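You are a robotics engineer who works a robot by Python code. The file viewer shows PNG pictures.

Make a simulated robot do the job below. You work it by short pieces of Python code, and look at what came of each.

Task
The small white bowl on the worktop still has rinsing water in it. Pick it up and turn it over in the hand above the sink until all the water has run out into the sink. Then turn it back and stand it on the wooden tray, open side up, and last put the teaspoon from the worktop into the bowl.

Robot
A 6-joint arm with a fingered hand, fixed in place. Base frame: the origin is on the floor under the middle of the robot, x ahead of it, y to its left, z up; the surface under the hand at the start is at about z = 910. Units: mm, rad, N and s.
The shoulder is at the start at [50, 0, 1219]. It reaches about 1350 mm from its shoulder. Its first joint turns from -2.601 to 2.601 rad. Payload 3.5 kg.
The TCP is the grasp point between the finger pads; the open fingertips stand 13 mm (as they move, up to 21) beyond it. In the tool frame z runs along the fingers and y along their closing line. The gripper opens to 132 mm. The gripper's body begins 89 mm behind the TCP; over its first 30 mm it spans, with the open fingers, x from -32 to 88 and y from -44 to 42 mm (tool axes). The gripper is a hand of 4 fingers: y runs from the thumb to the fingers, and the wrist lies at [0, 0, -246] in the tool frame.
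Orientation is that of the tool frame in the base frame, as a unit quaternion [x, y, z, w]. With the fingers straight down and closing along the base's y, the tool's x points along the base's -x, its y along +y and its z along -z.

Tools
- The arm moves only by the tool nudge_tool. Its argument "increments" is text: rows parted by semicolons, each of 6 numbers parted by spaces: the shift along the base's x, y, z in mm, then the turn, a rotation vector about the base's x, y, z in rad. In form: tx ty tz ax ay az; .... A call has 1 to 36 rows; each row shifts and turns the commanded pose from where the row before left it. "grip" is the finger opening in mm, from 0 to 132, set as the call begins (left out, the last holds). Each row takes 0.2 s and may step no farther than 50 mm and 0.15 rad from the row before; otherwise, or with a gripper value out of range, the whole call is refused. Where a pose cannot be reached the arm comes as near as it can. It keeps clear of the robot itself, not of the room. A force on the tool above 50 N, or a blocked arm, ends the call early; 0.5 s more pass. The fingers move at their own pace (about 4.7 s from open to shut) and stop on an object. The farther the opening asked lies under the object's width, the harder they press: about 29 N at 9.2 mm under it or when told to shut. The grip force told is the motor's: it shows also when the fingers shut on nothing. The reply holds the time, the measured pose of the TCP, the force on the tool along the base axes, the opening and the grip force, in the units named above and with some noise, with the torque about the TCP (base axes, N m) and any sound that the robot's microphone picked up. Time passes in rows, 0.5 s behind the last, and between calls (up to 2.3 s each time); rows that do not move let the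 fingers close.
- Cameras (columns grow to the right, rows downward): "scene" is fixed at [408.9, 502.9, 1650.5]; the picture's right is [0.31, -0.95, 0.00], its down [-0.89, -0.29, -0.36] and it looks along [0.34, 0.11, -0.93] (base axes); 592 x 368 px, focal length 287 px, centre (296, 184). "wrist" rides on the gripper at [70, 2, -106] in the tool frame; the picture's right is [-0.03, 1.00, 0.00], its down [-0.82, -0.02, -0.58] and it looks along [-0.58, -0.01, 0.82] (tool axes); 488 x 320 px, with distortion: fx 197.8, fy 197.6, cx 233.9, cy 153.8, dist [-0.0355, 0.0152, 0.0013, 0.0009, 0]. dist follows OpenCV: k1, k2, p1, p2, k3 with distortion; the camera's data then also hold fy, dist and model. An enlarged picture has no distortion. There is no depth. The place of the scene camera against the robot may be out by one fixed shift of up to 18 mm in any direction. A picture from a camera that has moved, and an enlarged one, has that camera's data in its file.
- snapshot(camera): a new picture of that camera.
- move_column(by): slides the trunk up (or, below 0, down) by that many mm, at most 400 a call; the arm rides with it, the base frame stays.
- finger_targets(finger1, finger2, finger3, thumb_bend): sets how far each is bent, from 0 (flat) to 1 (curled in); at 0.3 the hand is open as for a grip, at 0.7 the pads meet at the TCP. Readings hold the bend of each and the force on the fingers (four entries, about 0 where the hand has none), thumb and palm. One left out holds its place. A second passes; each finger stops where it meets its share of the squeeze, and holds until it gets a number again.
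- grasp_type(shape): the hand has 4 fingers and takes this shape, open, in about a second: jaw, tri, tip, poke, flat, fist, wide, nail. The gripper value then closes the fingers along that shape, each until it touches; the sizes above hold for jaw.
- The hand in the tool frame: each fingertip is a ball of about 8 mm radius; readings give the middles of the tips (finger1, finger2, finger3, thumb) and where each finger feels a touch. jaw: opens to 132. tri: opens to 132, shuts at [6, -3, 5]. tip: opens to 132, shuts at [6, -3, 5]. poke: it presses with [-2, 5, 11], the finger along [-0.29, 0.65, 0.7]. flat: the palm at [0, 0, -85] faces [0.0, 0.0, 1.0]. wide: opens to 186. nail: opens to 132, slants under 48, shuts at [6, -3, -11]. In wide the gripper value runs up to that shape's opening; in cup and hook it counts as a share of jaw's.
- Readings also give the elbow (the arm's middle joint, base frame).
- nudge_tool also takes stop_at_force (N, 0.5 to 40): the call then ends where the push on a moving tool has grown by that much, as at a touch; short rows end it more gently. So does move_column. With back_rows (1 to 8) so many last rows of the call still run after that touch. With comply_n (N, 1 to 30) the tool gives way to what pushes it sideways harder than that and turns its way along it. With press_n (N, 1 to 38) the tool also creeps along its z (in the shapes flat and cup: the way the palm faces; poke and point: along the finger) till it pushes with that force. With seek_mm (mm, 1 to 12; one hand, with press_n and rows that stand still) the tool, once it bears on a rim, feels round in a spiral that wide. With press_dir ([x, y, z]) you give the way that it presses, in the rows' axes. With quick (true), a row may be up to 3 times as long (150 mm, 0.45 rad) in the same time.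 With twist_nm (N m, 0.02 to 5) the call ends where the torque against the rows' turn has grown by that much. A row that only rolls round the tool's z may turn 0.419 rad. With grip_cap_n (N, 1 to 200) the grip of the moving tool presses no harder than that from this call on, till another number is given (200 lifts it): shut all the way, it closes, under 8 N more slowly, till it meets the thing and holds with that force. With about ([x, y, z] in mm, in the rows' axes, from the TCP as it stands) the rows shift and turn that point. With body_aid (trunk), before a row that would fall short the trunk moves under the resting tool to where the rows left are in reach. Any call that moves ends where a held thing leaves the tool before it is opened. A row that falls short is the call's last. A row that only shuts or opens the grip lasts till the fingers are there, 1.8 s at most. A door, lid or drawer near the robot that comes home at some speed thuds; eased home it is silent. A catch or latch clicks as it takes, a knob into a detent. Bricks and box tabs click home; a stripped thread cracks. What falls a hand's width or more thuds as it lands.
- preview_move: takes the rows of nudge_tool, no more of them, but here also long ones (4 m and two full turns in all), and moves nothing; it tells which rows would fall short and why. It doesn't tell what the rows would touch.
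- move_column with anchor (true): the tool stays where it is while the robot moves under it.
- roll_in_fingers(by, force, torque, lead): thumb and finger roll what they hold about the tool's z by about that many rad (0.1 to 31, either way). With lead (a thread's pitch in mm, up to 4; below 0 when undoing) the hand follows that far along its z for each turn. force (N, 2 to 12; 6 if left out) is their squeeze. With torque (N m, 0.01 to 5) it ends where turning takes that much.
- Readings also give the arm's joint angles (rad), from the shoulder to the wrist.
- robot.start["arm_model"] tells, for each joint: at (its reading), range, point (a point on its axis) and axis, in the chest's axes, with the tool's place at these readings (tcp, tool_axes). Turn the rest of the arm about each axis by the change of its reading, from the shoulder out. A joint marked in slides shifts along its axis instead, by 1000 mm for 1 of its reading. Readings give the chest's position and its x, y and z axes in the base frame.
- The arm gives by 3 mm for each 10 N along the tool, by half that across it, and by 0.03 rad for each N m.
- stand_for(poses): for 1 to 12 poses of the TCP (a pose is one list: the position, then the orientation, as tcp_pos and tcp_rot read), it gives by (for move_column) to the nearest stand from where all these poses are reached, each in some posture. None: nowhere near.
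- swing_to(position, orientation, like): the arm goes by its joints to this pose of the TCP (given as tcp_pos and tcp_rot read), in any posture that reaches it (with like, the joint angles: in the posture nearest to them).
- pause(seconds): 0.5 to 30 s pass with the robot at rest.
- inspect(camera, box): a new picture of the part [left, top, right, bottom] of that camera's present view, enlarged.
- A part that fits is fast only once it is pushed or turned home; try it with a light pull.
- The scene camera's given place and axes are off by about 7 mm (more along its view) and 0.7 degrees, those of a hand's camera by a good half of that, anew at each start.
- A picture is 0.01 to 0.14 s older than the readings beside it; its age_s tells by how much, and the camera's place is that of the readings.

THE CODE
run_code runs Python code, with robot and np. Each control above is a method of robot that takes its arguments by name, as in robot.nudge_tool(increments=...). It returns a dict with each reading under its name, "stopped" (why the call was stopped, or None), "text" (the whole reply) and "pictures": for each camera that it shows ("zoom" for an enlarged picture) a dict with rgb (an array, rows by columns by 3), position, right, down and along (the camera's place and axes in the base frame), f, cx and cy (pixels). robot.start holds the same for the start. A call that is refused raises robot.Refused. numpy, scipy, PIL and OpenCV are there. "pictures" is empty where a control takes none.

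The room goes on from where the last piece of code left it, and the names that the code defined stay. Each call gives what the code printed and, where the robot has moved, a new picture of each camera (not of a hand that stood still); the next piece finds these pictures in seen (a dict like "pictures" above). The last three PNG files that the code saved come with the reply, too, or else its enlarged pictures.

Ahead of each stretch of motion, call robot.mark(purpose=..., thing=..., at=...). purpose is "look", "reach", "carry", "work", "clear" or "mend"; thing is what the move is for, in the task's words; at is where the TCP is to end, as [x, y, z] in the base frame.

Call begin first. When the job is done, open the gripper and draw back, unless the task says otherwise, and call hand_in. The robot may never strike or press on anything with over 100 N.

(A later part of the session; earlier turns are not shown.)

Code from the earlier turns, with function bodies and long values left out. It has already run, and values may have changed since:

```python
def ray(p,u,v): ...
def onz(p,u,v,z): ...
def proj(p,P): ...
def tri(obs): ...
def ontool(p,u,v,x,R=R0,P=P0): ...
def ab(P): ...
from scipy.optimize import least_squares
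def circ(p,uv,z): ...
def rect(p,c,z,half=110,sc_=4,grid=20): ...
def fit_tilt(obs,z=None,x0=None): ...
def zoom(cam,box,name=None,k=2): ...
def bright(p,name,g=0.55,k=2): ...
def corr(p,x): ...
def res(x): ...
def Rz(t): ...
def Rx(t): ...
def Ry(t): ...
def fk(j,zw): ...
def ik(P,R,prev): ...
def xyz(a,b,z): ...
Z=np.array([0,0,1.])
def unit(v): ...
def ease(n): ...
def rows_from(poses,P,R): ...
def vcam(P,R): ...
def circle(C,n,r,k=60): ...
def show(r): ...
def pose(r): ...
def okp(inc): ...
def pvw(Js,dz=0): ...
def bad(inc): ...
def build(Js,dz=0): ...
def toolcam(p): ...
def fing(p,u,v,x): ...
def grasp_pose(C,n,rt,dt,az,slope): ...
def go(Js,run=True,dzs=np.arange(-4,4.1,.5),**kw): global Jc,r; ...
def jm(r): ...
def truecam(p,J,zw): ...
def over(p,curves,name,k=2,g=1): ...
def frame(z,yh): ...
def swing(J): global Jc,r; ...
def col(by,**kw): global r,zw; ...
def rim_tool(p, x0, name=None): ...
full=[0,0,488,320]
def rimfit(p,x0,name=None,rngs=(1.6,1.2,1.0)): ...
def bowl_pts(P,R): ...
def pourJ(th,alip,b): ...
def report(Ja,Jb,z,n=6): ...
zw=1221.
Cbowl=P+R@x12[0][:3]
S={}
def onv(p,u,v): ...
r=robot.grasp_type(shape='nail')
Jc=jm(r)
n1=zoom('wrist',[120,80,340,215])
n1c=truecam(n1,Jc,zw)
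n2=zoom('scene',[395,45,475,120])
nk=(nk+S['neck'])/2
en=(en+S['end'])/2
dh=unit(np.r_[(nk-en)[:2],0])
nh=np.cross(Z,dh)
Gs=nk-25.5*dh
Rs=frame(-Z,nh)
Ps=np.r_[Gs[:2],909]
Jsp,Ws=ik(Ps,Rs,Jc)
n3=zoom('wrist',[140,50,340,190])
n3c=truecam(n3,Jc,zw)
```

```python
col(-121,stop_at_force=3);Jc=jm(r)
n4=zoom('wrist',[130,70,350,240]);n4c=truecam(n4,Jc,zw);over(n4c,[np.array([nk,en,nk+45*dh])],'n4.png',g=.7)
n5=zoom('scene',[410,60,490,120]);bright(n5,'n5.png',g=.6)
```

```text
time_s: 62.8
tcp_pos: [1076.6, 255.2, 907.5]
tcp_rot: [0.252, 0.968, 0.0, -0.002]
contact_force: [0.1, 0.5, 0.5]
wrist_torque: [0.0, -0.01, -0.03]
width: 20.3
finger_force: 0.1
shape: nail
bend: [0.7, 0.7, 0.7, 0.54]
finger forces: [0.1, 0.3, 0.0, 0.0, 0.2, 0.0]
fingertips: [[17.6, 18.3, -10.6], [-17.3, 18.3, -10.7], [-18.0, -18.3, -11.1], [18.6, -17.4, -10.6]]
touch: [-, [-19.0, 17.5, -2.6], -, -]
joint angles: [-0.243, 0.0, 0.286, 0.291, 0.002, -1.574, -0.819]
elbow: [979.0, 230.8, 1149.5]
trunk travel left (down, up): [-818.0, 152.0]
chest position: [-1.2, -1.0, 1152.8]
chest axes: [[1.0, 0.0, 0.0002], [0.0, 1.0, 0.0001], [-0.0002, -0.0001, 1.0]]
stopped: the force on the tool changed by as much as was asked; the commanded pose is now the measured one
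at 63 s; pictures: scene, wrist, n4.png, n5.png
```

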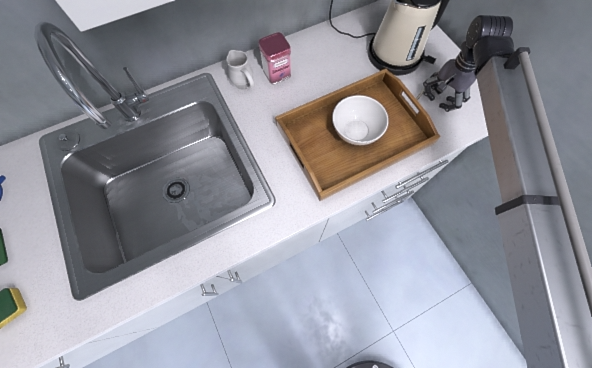

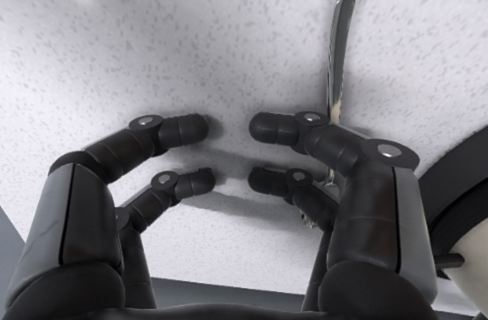

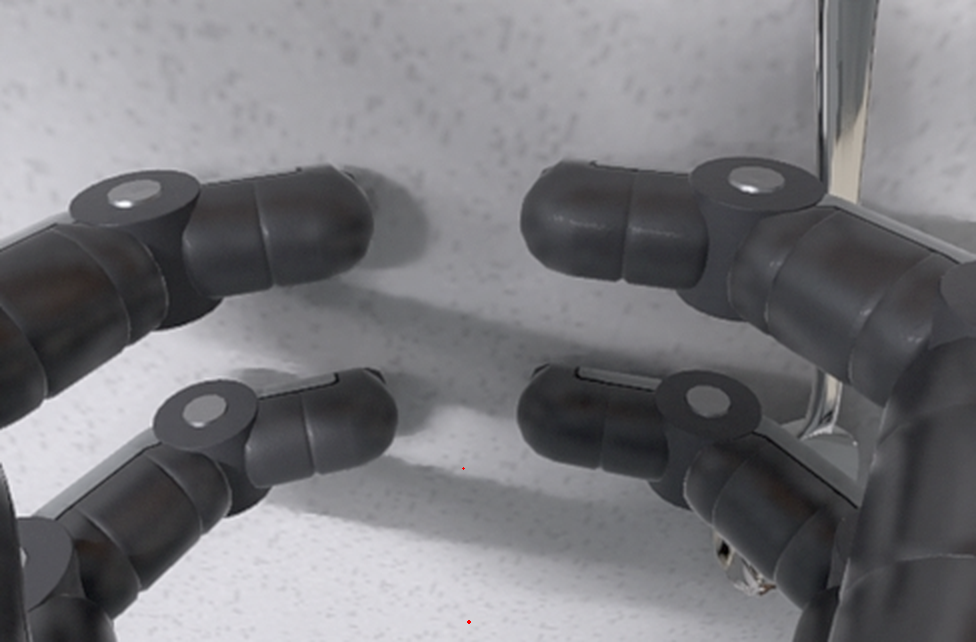

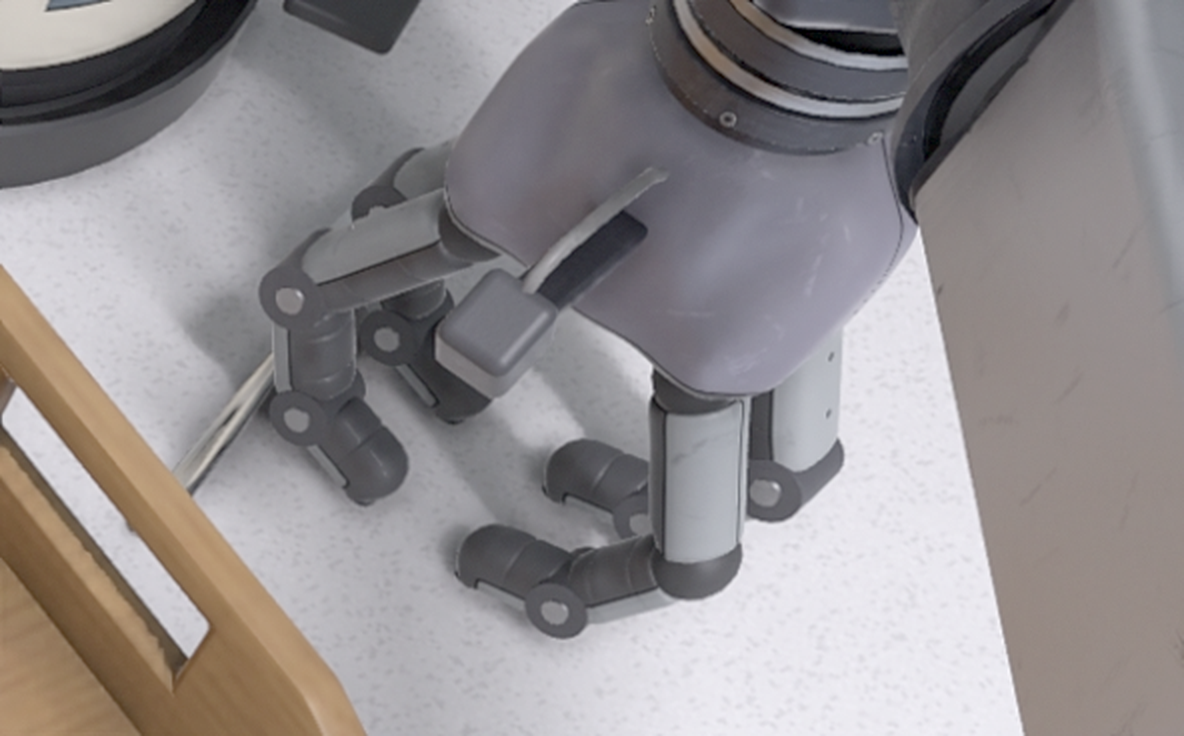

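```python
n6=zoom('wrist',[200,0,488,240]);n6c=truecam(n6,Jc,zw);bright(n6,'n6.png',g=.7)
nk2=onz(n4c,822/2,432/2,922);hp=onz(n4c,848/2,0,914);print(nk2,hp,ab(nk2),(nk2-nk)@nh,(nk2-nk)@dh,(hp-nk)@nh,(hp-nk)@dh)
n7=zoom('scene',[330,20,530,160],'n7.png')
```

```text
[1121.123  297.65   922.   ] [1059.592  320.509  914.   ] [1003.224 -582.284  922.   ] 58.8489028762936 -7.170641127785514 48.777407098454376 -72.03309838791245
at 63 s; pictures: n6.png, n7.png
```

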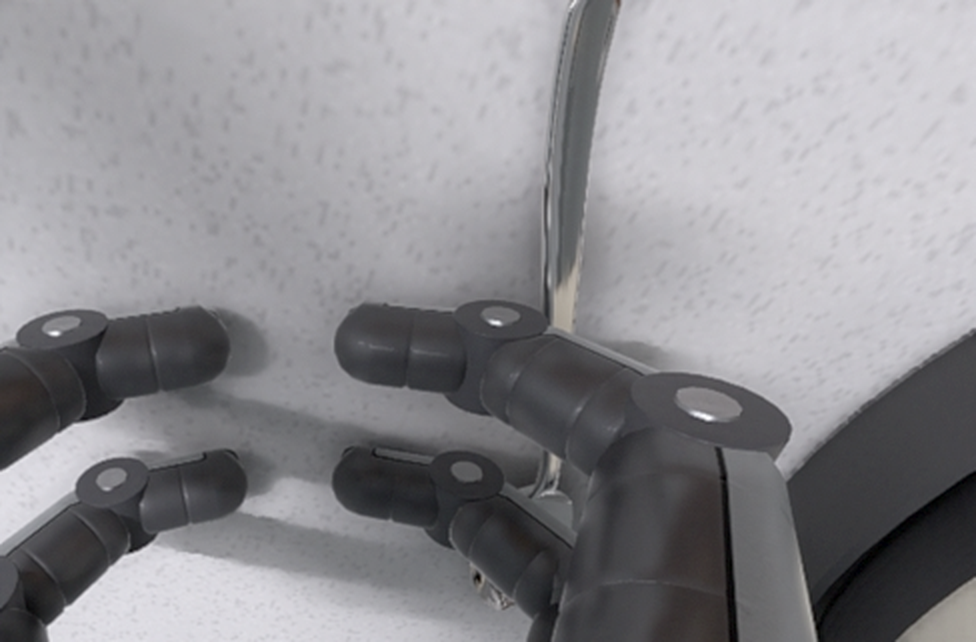

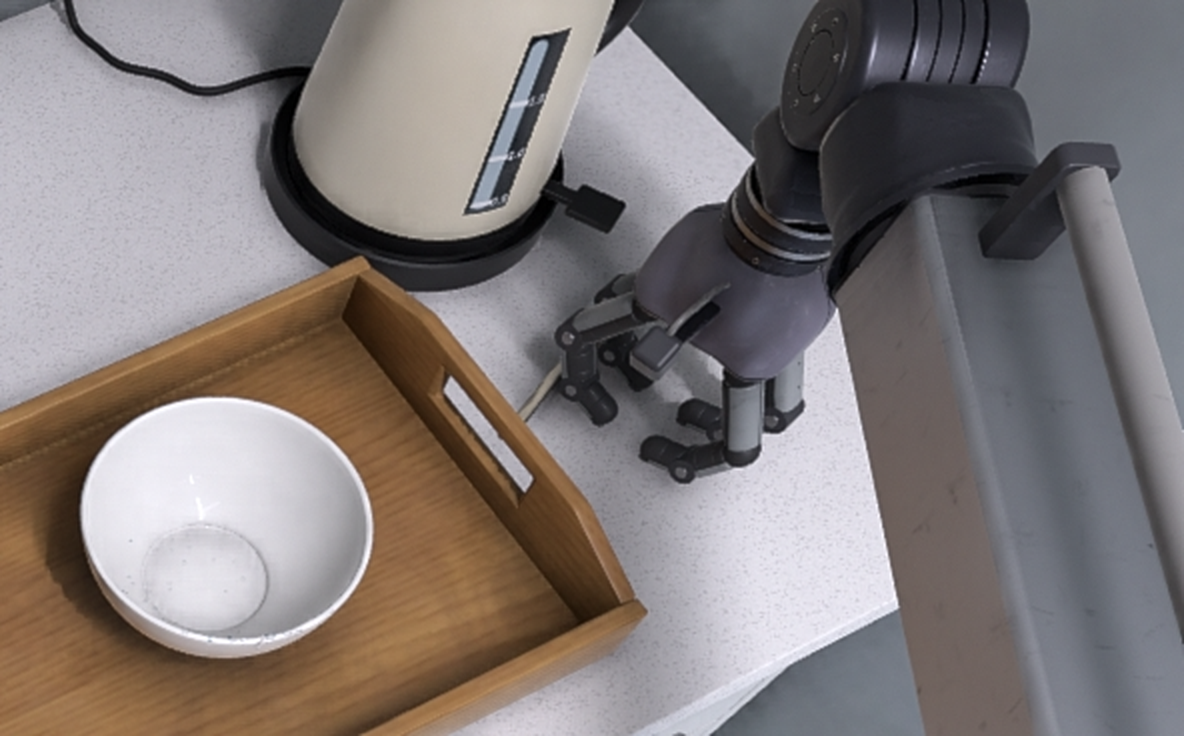

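```python
robot.mark(purpose='mend',thing='teaspoon',at=[1097,306,908])
zt_=zw
col(24);Jc=jm(r)
n8=zoom('wrist',[190,0,488,230]);n8c=truecam(n8,Jc,zw)
d2=unit(np.r_[(nk2-hp)[:2],0])
prof=[(45,920),(0,922),(-6,921.5),(-20,919.5),(-36,917),(-52,914.3),(-67,912.3),(-80,911.5),(-93,912.8)]
def spoon(nk,d):return np.array([np.r_[(nk+s_*d)[:2],z] for s_,z in prof])
over(n8c,[spoon(nk2,d2)],'n8.png',g=.7)
n9=zoom('scene',[400,50,480,110]);bright(n9,'n9.png',g=.7)
print('switch',[ab(tri([(n1c,a_[0]/2,a_[1]/2),(n7,b_[0]/2,b_[1]/2)])[0]) for a_,b_ in [((440,592),(608,233)),((437,635),(626,205))]])
print('kettle base',[ab(onz(n7,u/2,v/2,914)) for u,v in [(440,290),(500,275),(540,240)]])
```

```text
time_s: 63.8
tcp_pos: [1076.3, 254.6, 930.7]
tcp_rot: [0.253, 0.968, 0.0, -0.002]
contact_force: [-0.1, 0.5, 0.4]
wrist_torque: [0.0, 0.0, 0.01]
width: 20.2
finger_force: 0.1
shape: nail
bend: [0.7, 0.69, 0.7, 0.54]
finger forces: [0.1, 0.0, 0.1, 0.0, 0.1, 0.0]
fingertips: [[17.6, 18.3, -10.6], [-17.3, 18.3, -10.7], [-18.0, -18.3, -11.1], [18.6, -17.4, -10.6]]
joint angles: [-0.243, 0.0, 0.286, 0.291, 0.003, -1.574, -0.817]
elbow: [977.7, 230.6, 1178.6]
trunk travel left (down, up): [-842.0, 128.0]
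chest position: [-0.1, 0.8, 1177.1]
chest axes: [[1.0, 0.0, 0.0], [0.0, 1.0, 0.0], [0.0, 0.0, 1.0]]
switch [array([1055.82 , -633.669,  931.204]), array([1072.686, -662.601,  925.014])]
kettle base [array([1076.087, -532.192,  914.   ]), array([1068.949, -571.562,  914.   ]), array([1080.206, -609.58 ,  914.   ])]
at 64 s; pictures: scene, wrist, n8.png, n9.png
```

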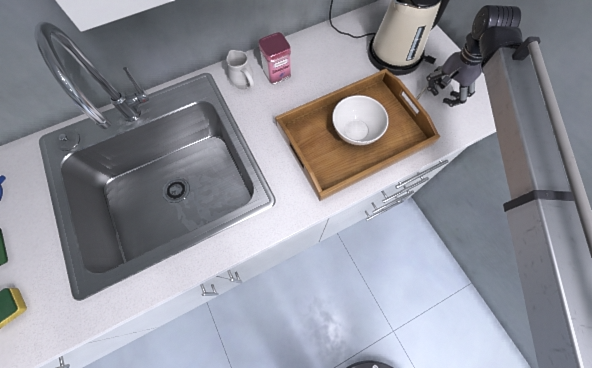

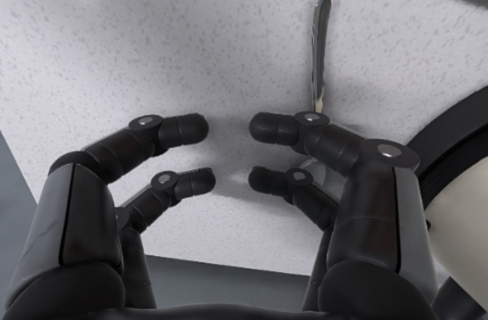

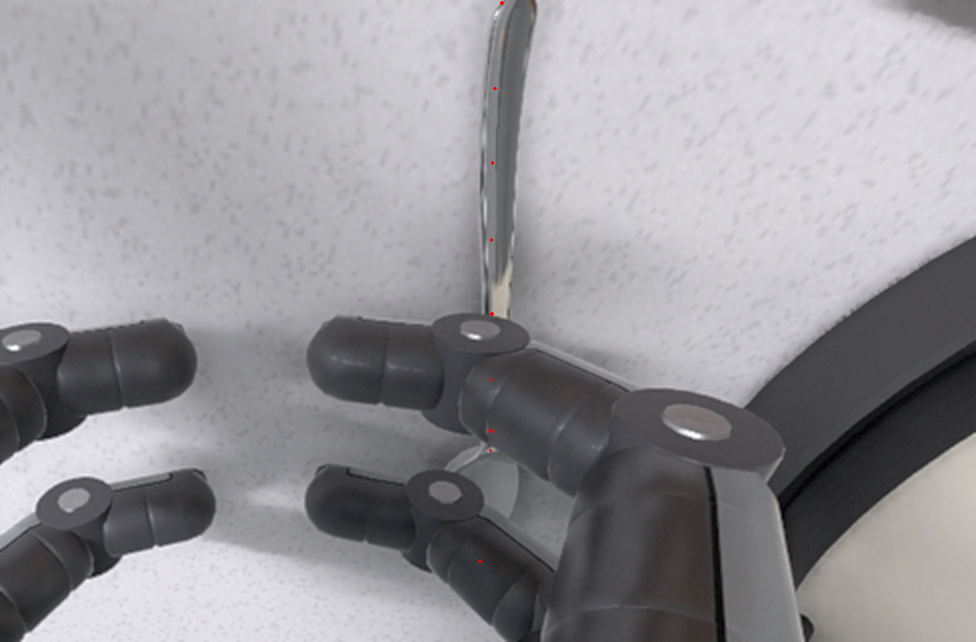

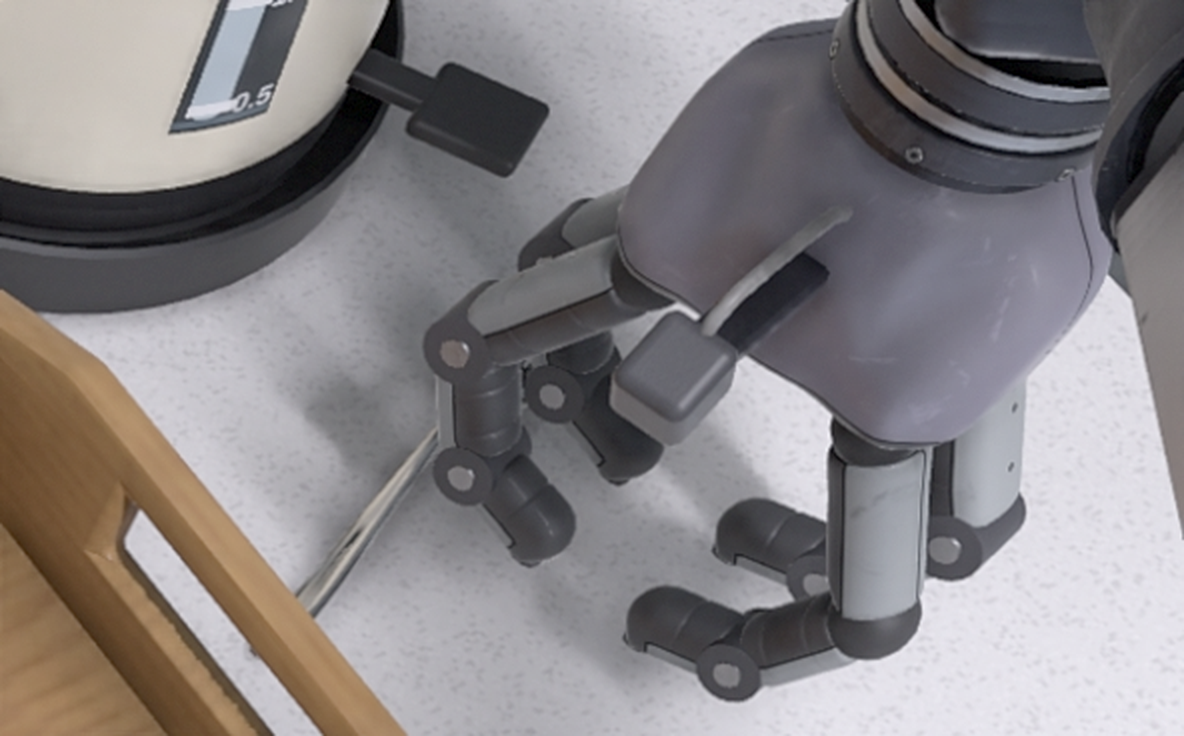

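```python
nk2=(nk2+onz(n8c,489/2,447/2,922))/2;hp=onz(n8c,505/2,88/2,911.8);d2=unit(np.r_[(nk2-hp)[:2],0]);n2_=np.cross(Z,d2);print(nk2,np.degrees(np.arctan2(d2[1],d2[0])))
Gs=nk2-25.5*d2;Rs=frame(-Z,n2_);Ps=np.r_[Gs[:2],907.5];Jsp,Ws=ik(Ps,Rs,Jc);print(Jsp,ab(Ps))
robot.mark(purpose='reach',thing='teaspoon',at=[round(float(v)) for v in Ps])
swing(Jsp)
n3=zoom('wrist',[90,0,400,215]);n3c=truecam(n3,Jc,zw);over(n3c,[spoon(nk2,d2)],'n3.png',g=.7)
P,R=fk(Jc,zw);print((spoon(nk2,d2)-P)@R)
```

```text
[1120.45   297.666  922.   ] -21.828665010120368
[-0.285  0.     0.305  0.305  0.    -1.571 -0.904] [ 992.726 -558.354  907.5  ]
time_s: 64.6
tcp_pos: [1096.0, 307.9, 932.5]
tcp_rot: [0.188, 0.982, -0.001, -0.003]
contact_force: [0.1, 0.5, 0.9]
wrist_torque: [-0.01, -0.01, 0.03]
width: 20.2
finger_force: 0.0
shape: nail
bend: [0.7, 0.69, 0.7, 0.54]
finger forces: [0.1, 0.0, 0.0, 0.0, 0.1, 0.0]
fingertips: [[17.6, 18.3, -10.6], [-17.3, 18.3, -10.7], [-18.0, -18.3, -11.1], [18.6, -17.4, -10.6]]
joint angles: [-0.284, 0.0, 0.304, 0.309, 0.002, -1.576, -0.906]
elbow: [1003.5, 278.9, 1178.4]
trunk travel left (down, up): [-842.0, 128.0]
chest position: [-0.2, -0.1, 1177.7]
chest axes: [[1.0, 0.0, 0.0002], [0.0, 1.0, 0.0001], [-0.0002, -0.0001, 1.0]]
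aim [1096.779  307.147  930.5  ] [-0.285  0.     0.305  0.305  0.    -1.571 -0.904]
[[-69.273   0.328  10.134]
 [-24.263   0.333   8.374]
 [-18.266   0.335   8.906]
 [ -4.276   0.341  10.981]
 [ 11.71    0.348  13.566]
 [ 27.695   0.356  16.351]
 [ 42.685   0.362  18.431]
 [ 55.68    0.366  19.3  ]
 [ 68.687   0.366  18.07 ]]
at 65 s; pictures: scene, wrist, n3.png
```

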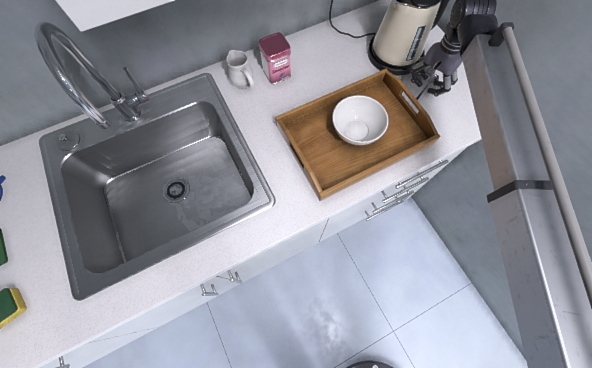

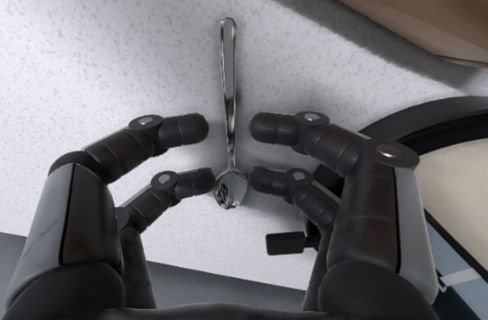

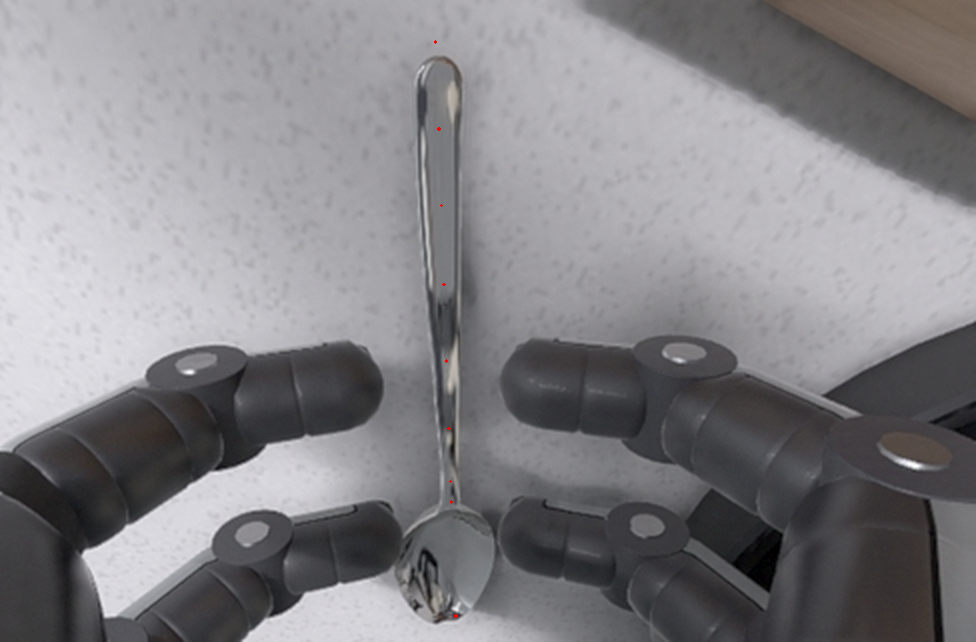

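```python
col(-25,stop_at_force=8);Jc=jm(r)
n4=zoom('wrist',[90,15,400,240]);n4c=truecam(n4,Jc,zw);over(n4c,[spoon(nk2,d2)],'n4.png',g=.7)
```

```text
time_s: 66.6
tcp_pos: [1097.0, 306.0, 906.8]
tcp_rot: [0.189, 0.982, 0.0, -0.002]
contact_force: [0.9, -0.6, 5.1]
wrist_torque: [0.0, -0.02, 0.02]
width: 20.2
finger_force: 0.1
shape: nail
bend: [0.7, 0.7, 0.7, 0.54]
finger forces: [0.0, 2.2, 0.5, 0.0, 2.2, 0.0]
fingertips: [[17.6, 18.3, -10.6], [-17.3, 18.3, -10.7], [-18.0, -18.3, -11.1], [18.6, -17.4, -10.6]]
touch: [-, [-18.7, 16.1, -3.5], [-17.7, -18.7, -3.0], [17.1, -16.9, -3.0]]
joint angles: [-0.284, 0.0, 0.304, 0.309, 0.003, -1.574, -0.906]
elbow: [1001.8, 278.6, 1152.3]
trunk travel left (down, up): [-817.0, 153.0]
chest position: [-0.1, 0.6, 1151.7]
chest axes: [[1.0, 0.0, 0.0005], [0.0, 1.0, 0.0002], [-0.0005, -0.0002, 1.0]]
at 67 s; pictures: scene, wrist, n4.png
```

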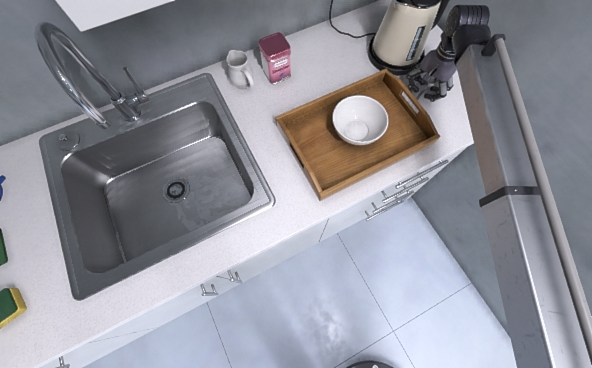

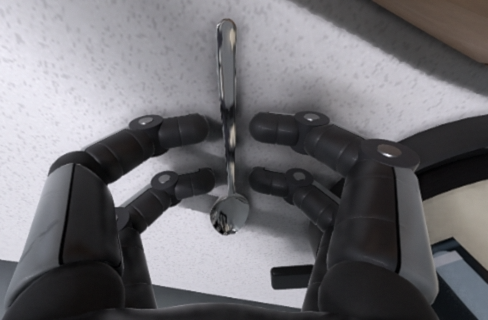

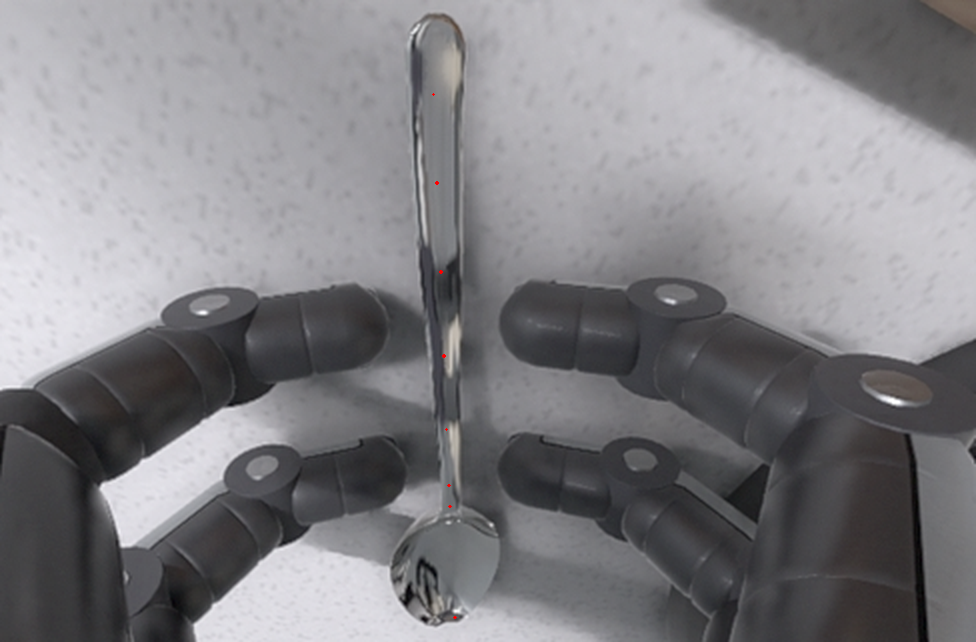

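```python
r=robot.nudge_tool(increments='0 0 0 0 0 0',grip=0,grip_cap_n=6);print(r['text']);Jc=jm(r)
n4=zoom('wrist',[90,15,400,240]);bright(n4,'n4.png',g=.7)
n5=zoom('scene',[400,60,465,110]);bright(n5,'n5.png',g=.6)
```

```text
time_s: 68.3
tcp_pos: [1097.1, 306.1, 906.3]
tcp_rot: [0.189, 0.982, 0.0, -0.002]
contact_force: [0.1, -0.5, -0.2]
mean force: [-0.2, 0.05, 3.47]
wrist_torque: [0.01, 0.0, -0.01]
width: 0.8
finger_force: 6.4
shape: nail
bend: [0.75, 0.76, 0.76, 0.87]
finger forces: [3.2, 0.0, 0.1, 0.0, 3.0, 0.0]
fingertips: [[18.2, 7.4, -12.1], [-18.5, 5.5, -11.4], [-18.3, -5.5, -12.0], [18.1, -9.0, -12.0]]
touch: [[17.6, 0.2, -12.7], -, -, [18.7, -3.8, -13.1]]
joint angles: [-0.284, 0.0, 0.304, 0.309, 0.003, -1.576, -0.906]
elbow: [1002.9, 277.9, 1151.4]
joints allow a turn about the tool's z of: [3.84, -2.094]
trunk travel left (down, up): [-817.0, 153.0]
chest position: [0.3, 0.8, 1151.6]
chest axes: [[1.0, 0.0, 0.0001], [0.0, 1.0, 0.0], [-0.0001, 0.0, 1.0]]
at 68 s; pictures: scene, wrist, n4.png, n5.png
```

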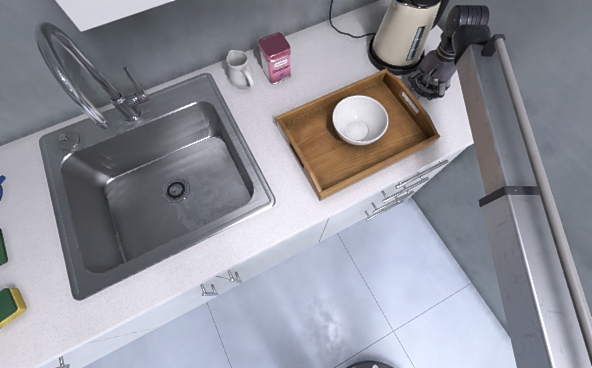

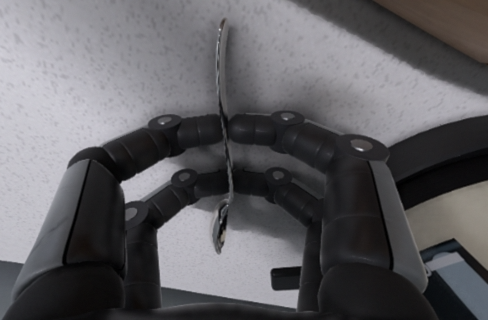

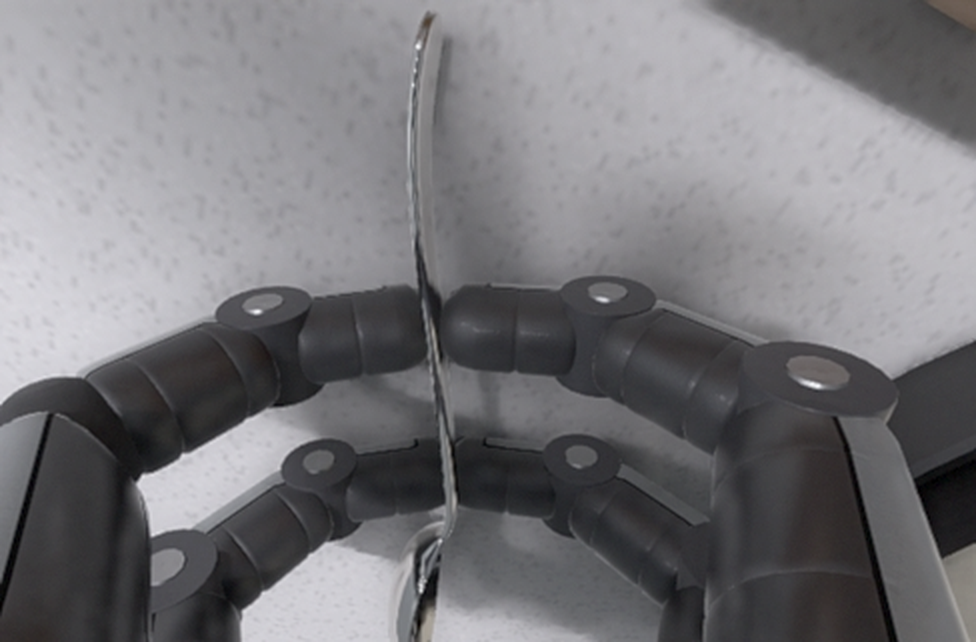

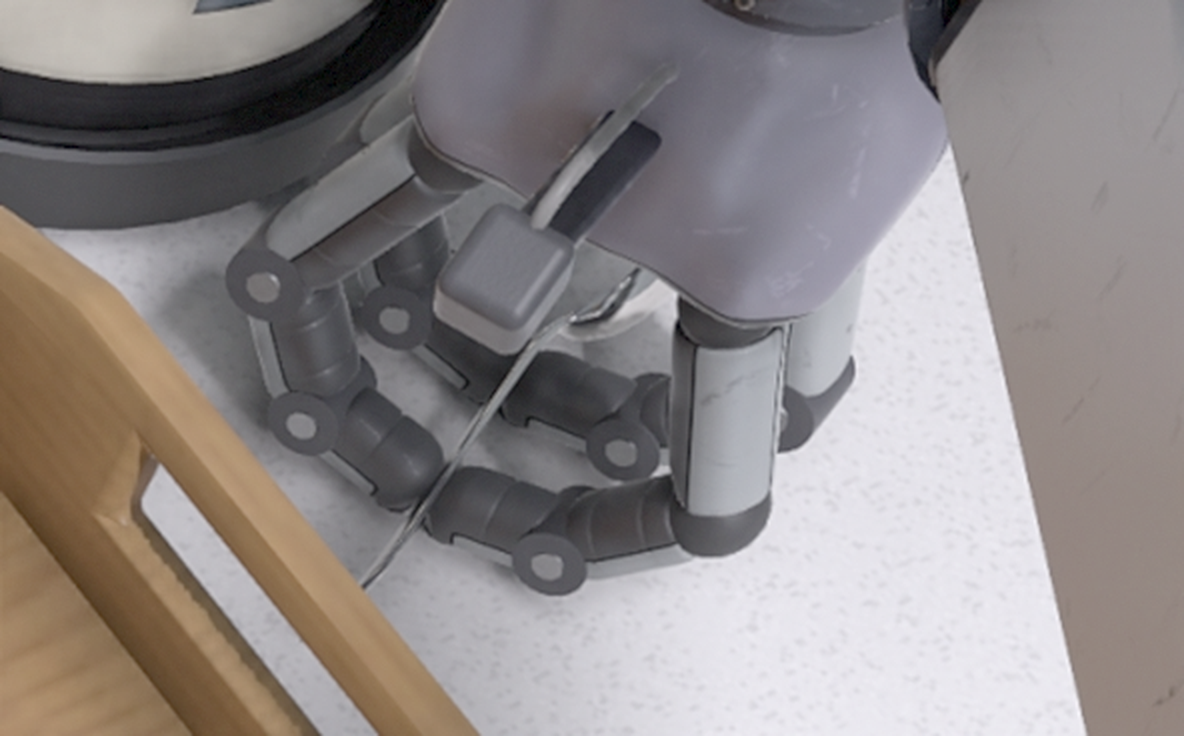

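```python
robot.mark(purpose='carry',thing='teaspoon',at=[875,480,965])
col(92);Jc=jm(r)
m1=zoom('wrist',[30,0,440,270]);bright(m1,'m1.png',g=.7)
m2=zoom('scene',[405,30,495,105]);bright(m2,'m2.png',g=.6)
```

```text
time_s: 70.0
tcp_pos: [1096.9, 307.3, 997.3]
tcp_rot: [0.189, 0.982, 0.0, -0.002]
contact_force: [0.3, -0.6, 0.6]
wrist_torque: [0.0, 0.02, 0.0]
width: 0.2
finger_force: 5.3
shape: nail
bend: [0.75, 0.76, 0.76, 0.86]
finger forces: [4.5, 0.0, 0.1, 0.0, 4.3, 0.0]
fingertips: [[18.1, 7.4, -10.9], [-18.8, 5.9, -11.5], [-17.8, -5.4, -11.3], [18.0, -7.2, -10.5]]
touch: [[18.4, 1.5, -11.1], -, -, [19.8, -1.4, -11.8]]
joint angles: [-0.284, 0.0, 0.304, 0.309, 0.003, -1.574, -0.906]
elbow: [1002.3, 282.0, 1244.9]
trunk travel left (down, up): [-909.0, 61.0]
chest position: [-0.5, -0.5, 1243.9]
chest axes: [[1.0, 0.0, -0.0001], [0.0, 1.0, 0.0], [0.0001, 0.0, 1.0]]
at 70 s; pictures: scene, wrist, m1.png, m2.png
```

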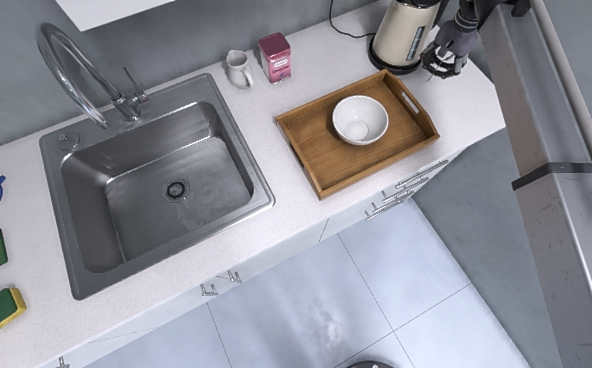

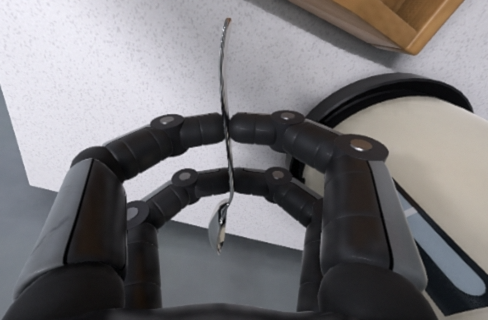

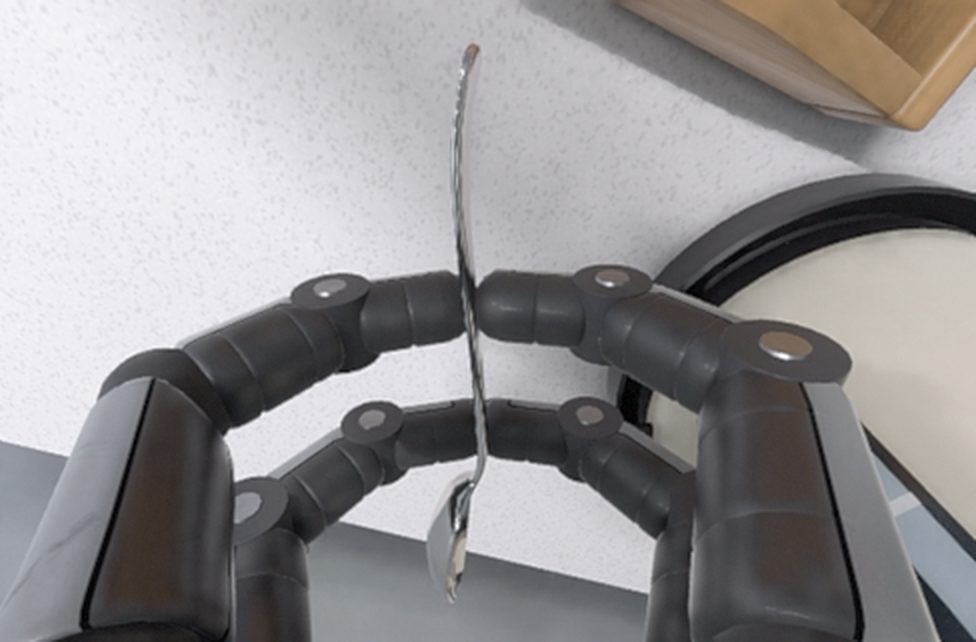

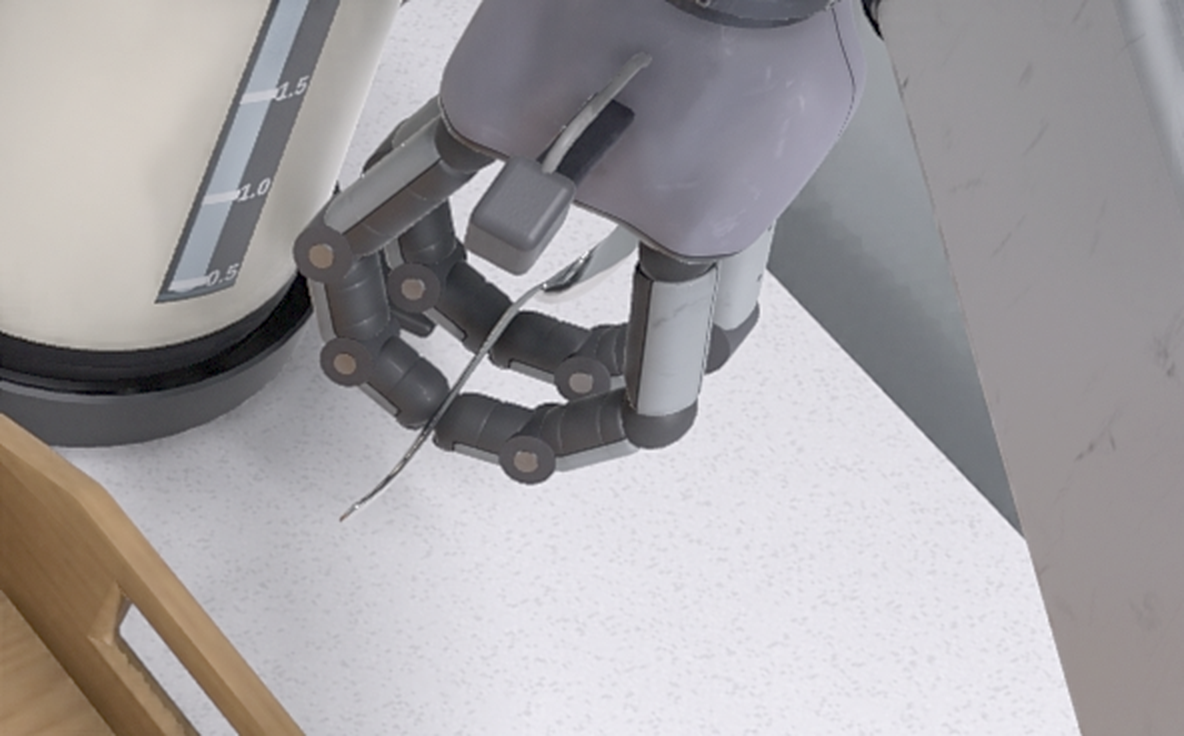

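```python
tc=toolcam(m1);o=tc['position'];Ds=[ray(tc,u/2,v/2)[1] for u,v in [(474,44),(478,478),(452,603)]]
def f(t):
    E,N,T=[o+a*d for a,d in zip(t,Ds)];u=unit((N-E)[[0,2]]);cr=lambda v:u[0]*v[2]-u[1]*v[0]
    return [np.linalg.norm(N-E)-92.5,np.linalg.norm(T-N)-46,cr(T-E),2*cr(np.array([19,0,-11.8])-E)]
q=least_squares(f,[100,125,160]);E,N,T=[o+a*d for a,d in zip(q.x,Ds)];print(E,N,T,q.fun)
print('PIP',fing(m1,786/2,346/2,29.5),'DIP',fing(m1,611/2,277/2,28.3),'th',fing(m1,330/2,287/2,28.3))
ax=unit(T-E);up=unit(np.cross([0,1,0],ax))
SP=[(E+(N-E)*t,4 if t>0 else 2) for t in np.linspace(0,1,10)]+[((N+T)/2+23*np.cos(a)*unit(T-N)+15*np.sin(a)*up,1) for a in np.linspace(0,2*np.pi,16,endpoint=False)]
def hand(w):
    L=[]
    for sx in(-18,18):
        for sy in(-1,1):
            K=np.array([[sx,sy*(8+w/2),-11],[sx,sy*(29+w*.45),-22],[sx,sy*(48+w*.45),-51],[sx,sy*32,-98]]);rr=[8.5,10,11.5,12]
            for i in range(3):
                for t in np.linspace(0,1,6):L.append((K[i]+(K[i+1]-K[i])*t,rr[i]+(rr[i+1]-rr[i])*t))
    return L
inner=np.array([(0,-59),(20,-58.5),(34,-55),(46,-47.5),(56,-38),(63,-27),(68,-14),(71.5,0),(75,0)])
inn=np.vstack([np.linspace(a,b,12) for a,b in zip(inner[:-1],inner[1:])])
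def clear(L,P,R):
    X=np.array([p for p,_ in L])@R.T+P-Cbowl;rz=np.c_[np.hypot(X[:,0],X[:,1]),X[:,2]]
    d=np.linalg.norm(rz[:,None]-inn[None],axis=2).min(1);ins=rz[:,1]>np.interp(rz[:,0],inner[:,0],inner[:,1])
    return np.where(ins|(rz[:,0]>80),d,-d)-np.array([q for _,q in L])
H=hand(14)
for tl in (15,20,25,30,35,40):
    best=None;R=frame(-Z,np.array([0,1.,0]));R=Ry(np.radians(tl))@R
    for dx in np.arange(-40,15,2.):
        for dz in np.arange(-50,0,1.):
            P=Cbowl+[dx,0,dz]
            if clear(SP,P,R).min()>2 and clear(H,P,R).min()>4.5:
                zc=(P+R@(N-13*ax))[2]
                if best is None or zc<best[0]-.01:best=(zc,dx,dz,(P+R@T-Cbowl).round(),(P+R@E-Cbowl).round(),clear(SP,P,R)[:10].min().round(1),clear(SP,P,R)[10:].min().round(1),clear(H,P,R).min().round(1))
                break
    print(tl,best)
```

```text
[66.644  1.54  -1.016] [-25.08   -0.706 -22.474] [-68.608  -9.833 -32.046] [ 1.727 -0.506 -0.596 -0.704]
PIP [ 29.5    46.691 -46.276] DIP [ 28.3    27.476 -18.4  ] th [ 28.3   -27.958 -19.997]
15 (np.float64(987.850048385692), np.float64(-12.0), np.float64(-14.0), array([ 63., -10.,  -1.]), array([-76.,   2.,   4.]), np.float64(2.4), np.float64(6.5), np.float64(18.6))
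20 (np.float64(981.300543588982), np.float64(-14.0), np.float64(-19.0), array([ 61., -10., -12.]), array([-76.,   2.,   5.]), np.float64(2.6), np.float64(4.8), np.float64(13.6))
25 (np.float64(974.6434429407758), np.float64(-16.0), np.float64(-24.0), array([ 60., -10., -24.]), array([-76.,   2.,   5.]), np.float64(2.5), np.float64(2.1), np.float64(8.0))
30 (np.float64(971.891357977591), np.float64(-28.0), np.float64(-25.0), array([ 47., -10., -32.]), array([-85.,   2.,   9.]), np.float64(2.2), np.float64(7.4), np.float64(7.2))
35 (np.float64(968.0576231239353), np.float64(-32.0), np.float64(-27.0), array([ 43., -10., -40.]), array([-86.,   2.,  12.]), np.float64(2.5), np.float64(4.3), np.float64(5.0))
40 (np.float64(965.1561942092843), np.float64(-40.0), np.float64(-28.0), array([ 33., -10., -48.]), array([-90.,   2.,  16.]), np.float64(2.2), np.float64(2.3), np.float64(4.7))
at 70 s; pictures: none, as the robot has not moved
```

```python
Rzz=Rz(np.radians(-25));Rr=Rzz@Ry(np.radians(35))@frame(-Z,np.array([0,1.,0]));Pr=Cbowl+Rzz@[-31,0,-25]
Jr,Wr=ik(Pr,Rr,Jc);print(Jr,Wr,Pr)
mn=[]
for t in np.linspace(0,1,21):
    P,R=fk(Jc+(Jr-Jc)*t,zw);X=np.array([p for p,_ in SP+H])@R.T+P;lo=(X[:,2]-[q for _,q in SP+H]).min();mn.append(lo)
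print(np.round(mn))
robot.mark(purpose='carry',thing='teaspoon',at=[round(float(v)) for v in Pr])
if min(mn[7:])>999 and min(mn)>990:
    swing(Jr);m3=zoom('wrist',full);over(truecam(m3,Jc,zw),[circle(Cbowl,Z,75)],'m3.png',g=.8)
    m4=zoom('scene',[320,50,440,160]);bright(m4,'m4.png',g=.8)
```

```text
[-0.432  0.     0.274  0.274  0.491 -1.95  -0.606] [ 982.613  430.236 1162.92 ] [854.577 489.94  961.163]
[ 997.  999.  999.  999.  999. 1000. 1000. 1001. 1002. 1004. 1005. 1006. 1007. 1008. 1009. 1010. 1012. 1014. 1016. 1018. 1020.]
time_s: 71.3
tcp_pos: [854.5, 491.1, 1042.5]
tcp_rot: [0.207, 0.932, 0.066, -0.29]
contact_force: [-0.3, 0.6, 0.0]
wrist_torque: [0.0, 0.01, 0.02]
width: 0.2
finger_force: 6.1
shape: nail
bend: [0.75, 0.76, 0.76, 0.86]
finger forces: [4.4, 0.1, 0.0, 0.0, 4.2, 0.0]
fingertips: [[18.1, 7.4, -10.9], [-18.8, 5.9, -11.5], [-17.8, -5.4, -11.3], [18.0, -7.2, -10.5]]
touch: [[17.6, 0.3, -11.0], -, -, [19.5, -2.5, -11.6]]
joint angles: [-0.433, 0.0, 0.271, 0.276, 0.487, -1.943, -0.607]
elbow: [890.4, 390.3, 1245.1]
trunk travel left (down, up): [-909.0, 61.0]
chest position: [-1.0, 0.1, 1244.7]
chest axes: [[1.0, 0.0001, 0.0], [-0.0001, 1.0, -0.0001], [0.0, 0.0001, 1.0]]
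aim [ 854.577  489.94  1042.043] [-0.432  0.     0.274  0.274  0.491 -1.95  -0.606]
at 71 s; pictures: scene, wrist, m3.png, m4.png
```

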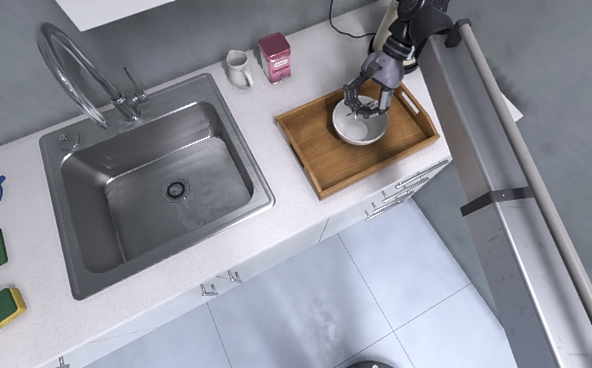

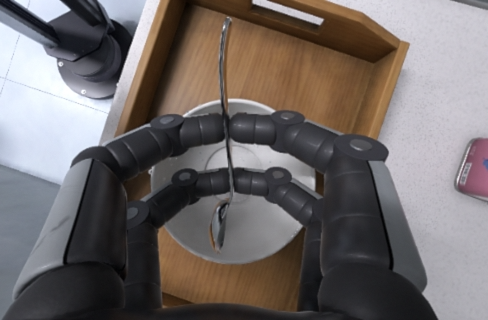

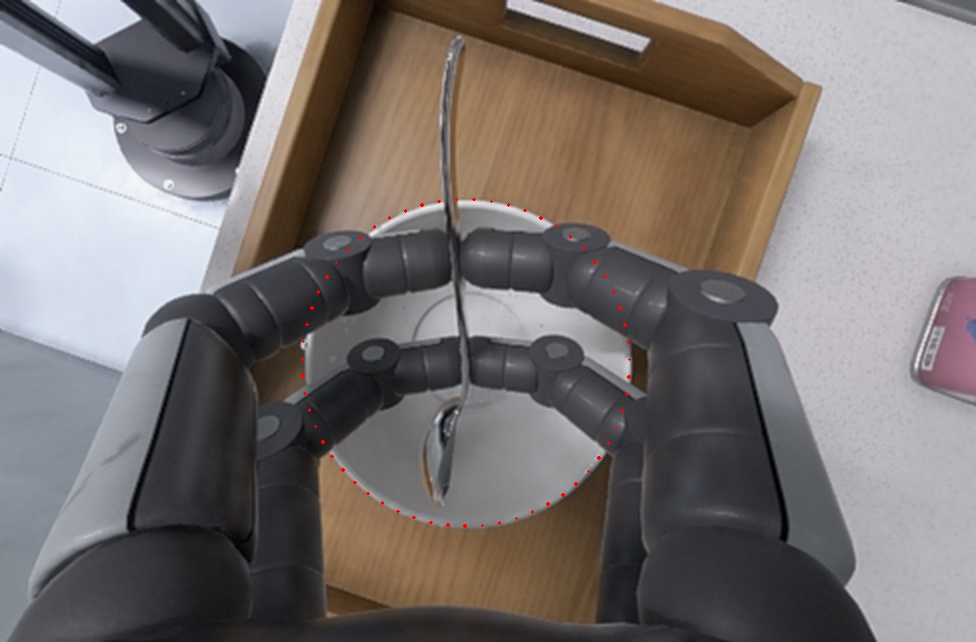

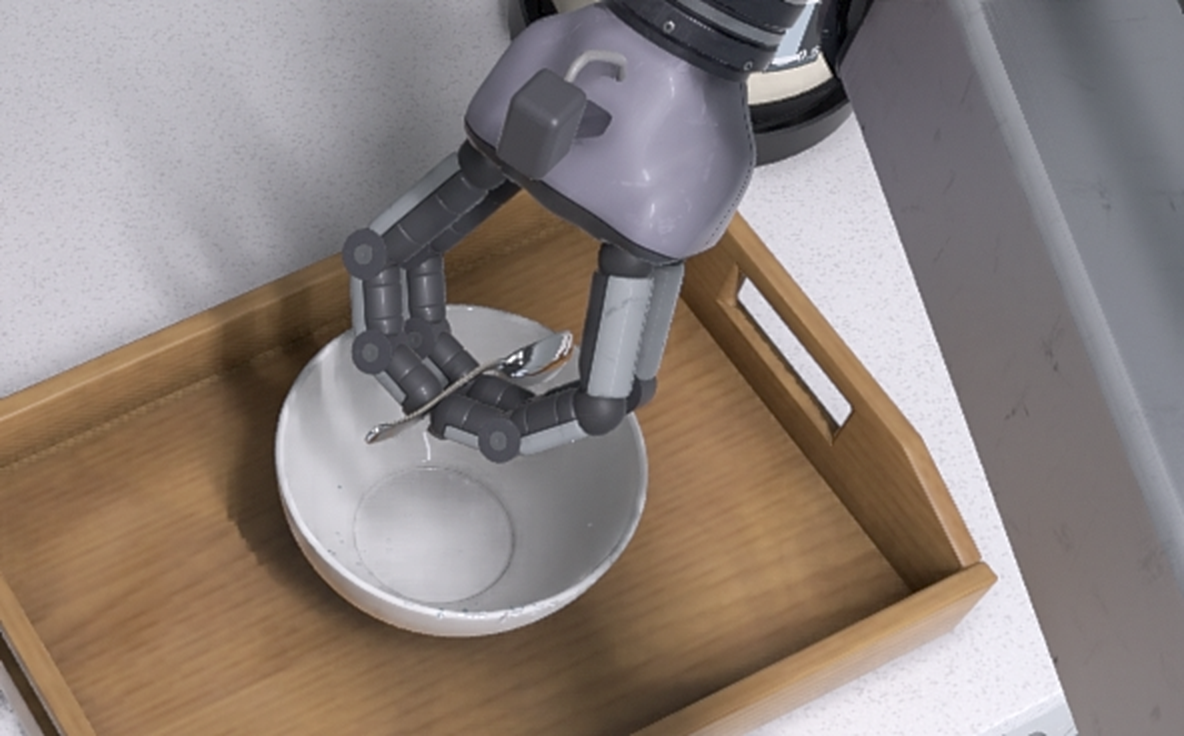

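```python
ok=col(round(Wr[2]-zw),stop_at_force=4);Jc=jm(r)
m3=zoom('wrist',full);over(truecam(m3,Jc,zw),[circle(Cbowl,Z,75)],'m3.png',g=.8)
m4=zoom('scene',[320,70,420,160]);bright(m4,'m4.png',g=.8)
```

```text
time_s: 76.9
tcp_pos: [853.3, 489.4, 961.7]
tcp_rot: [0.206, 0.931, 0.063, -0.295]
contact_force: [0.0, 0.0, 0.2]
wrist_torque: [-0.03, 0.0, -0.01]
width: 0.2
finger_force: 6.1
shape: nail
bend: [0.75, 0.76, 0.76, 0.87]
finger forces: [4.6, 0.0, 0.1, 0.0, 4.5, 0.1]
fingertips: [[18.1, 7.4, -10.9], [-18.8, 5.9, -11.5], [-17.8, -5.4, -11.3], [17.8, -7.1, -11.4]]
touch: [[17.9, 1.2, -11.4], -, -, [18.7, -1.0, -12.6]]
joint angles: [-0.433, 0.0, 0.271, 0.276, 0.489, -1.951, -0.604]
elbow: [890.7, 384.7, 1161.6]
trunk travel left (down, up): [-828.0, 142.0]
chest position: [0.1, -0.6, 1162.6]
chest axes: [[1.0, 0.0, -0.0001], [0.0, 1.0, -0.0001], [0.0001, 0.0001, 1.0]]
at 77 s; pictures: scene, wrist, m3.png, m4.png
```

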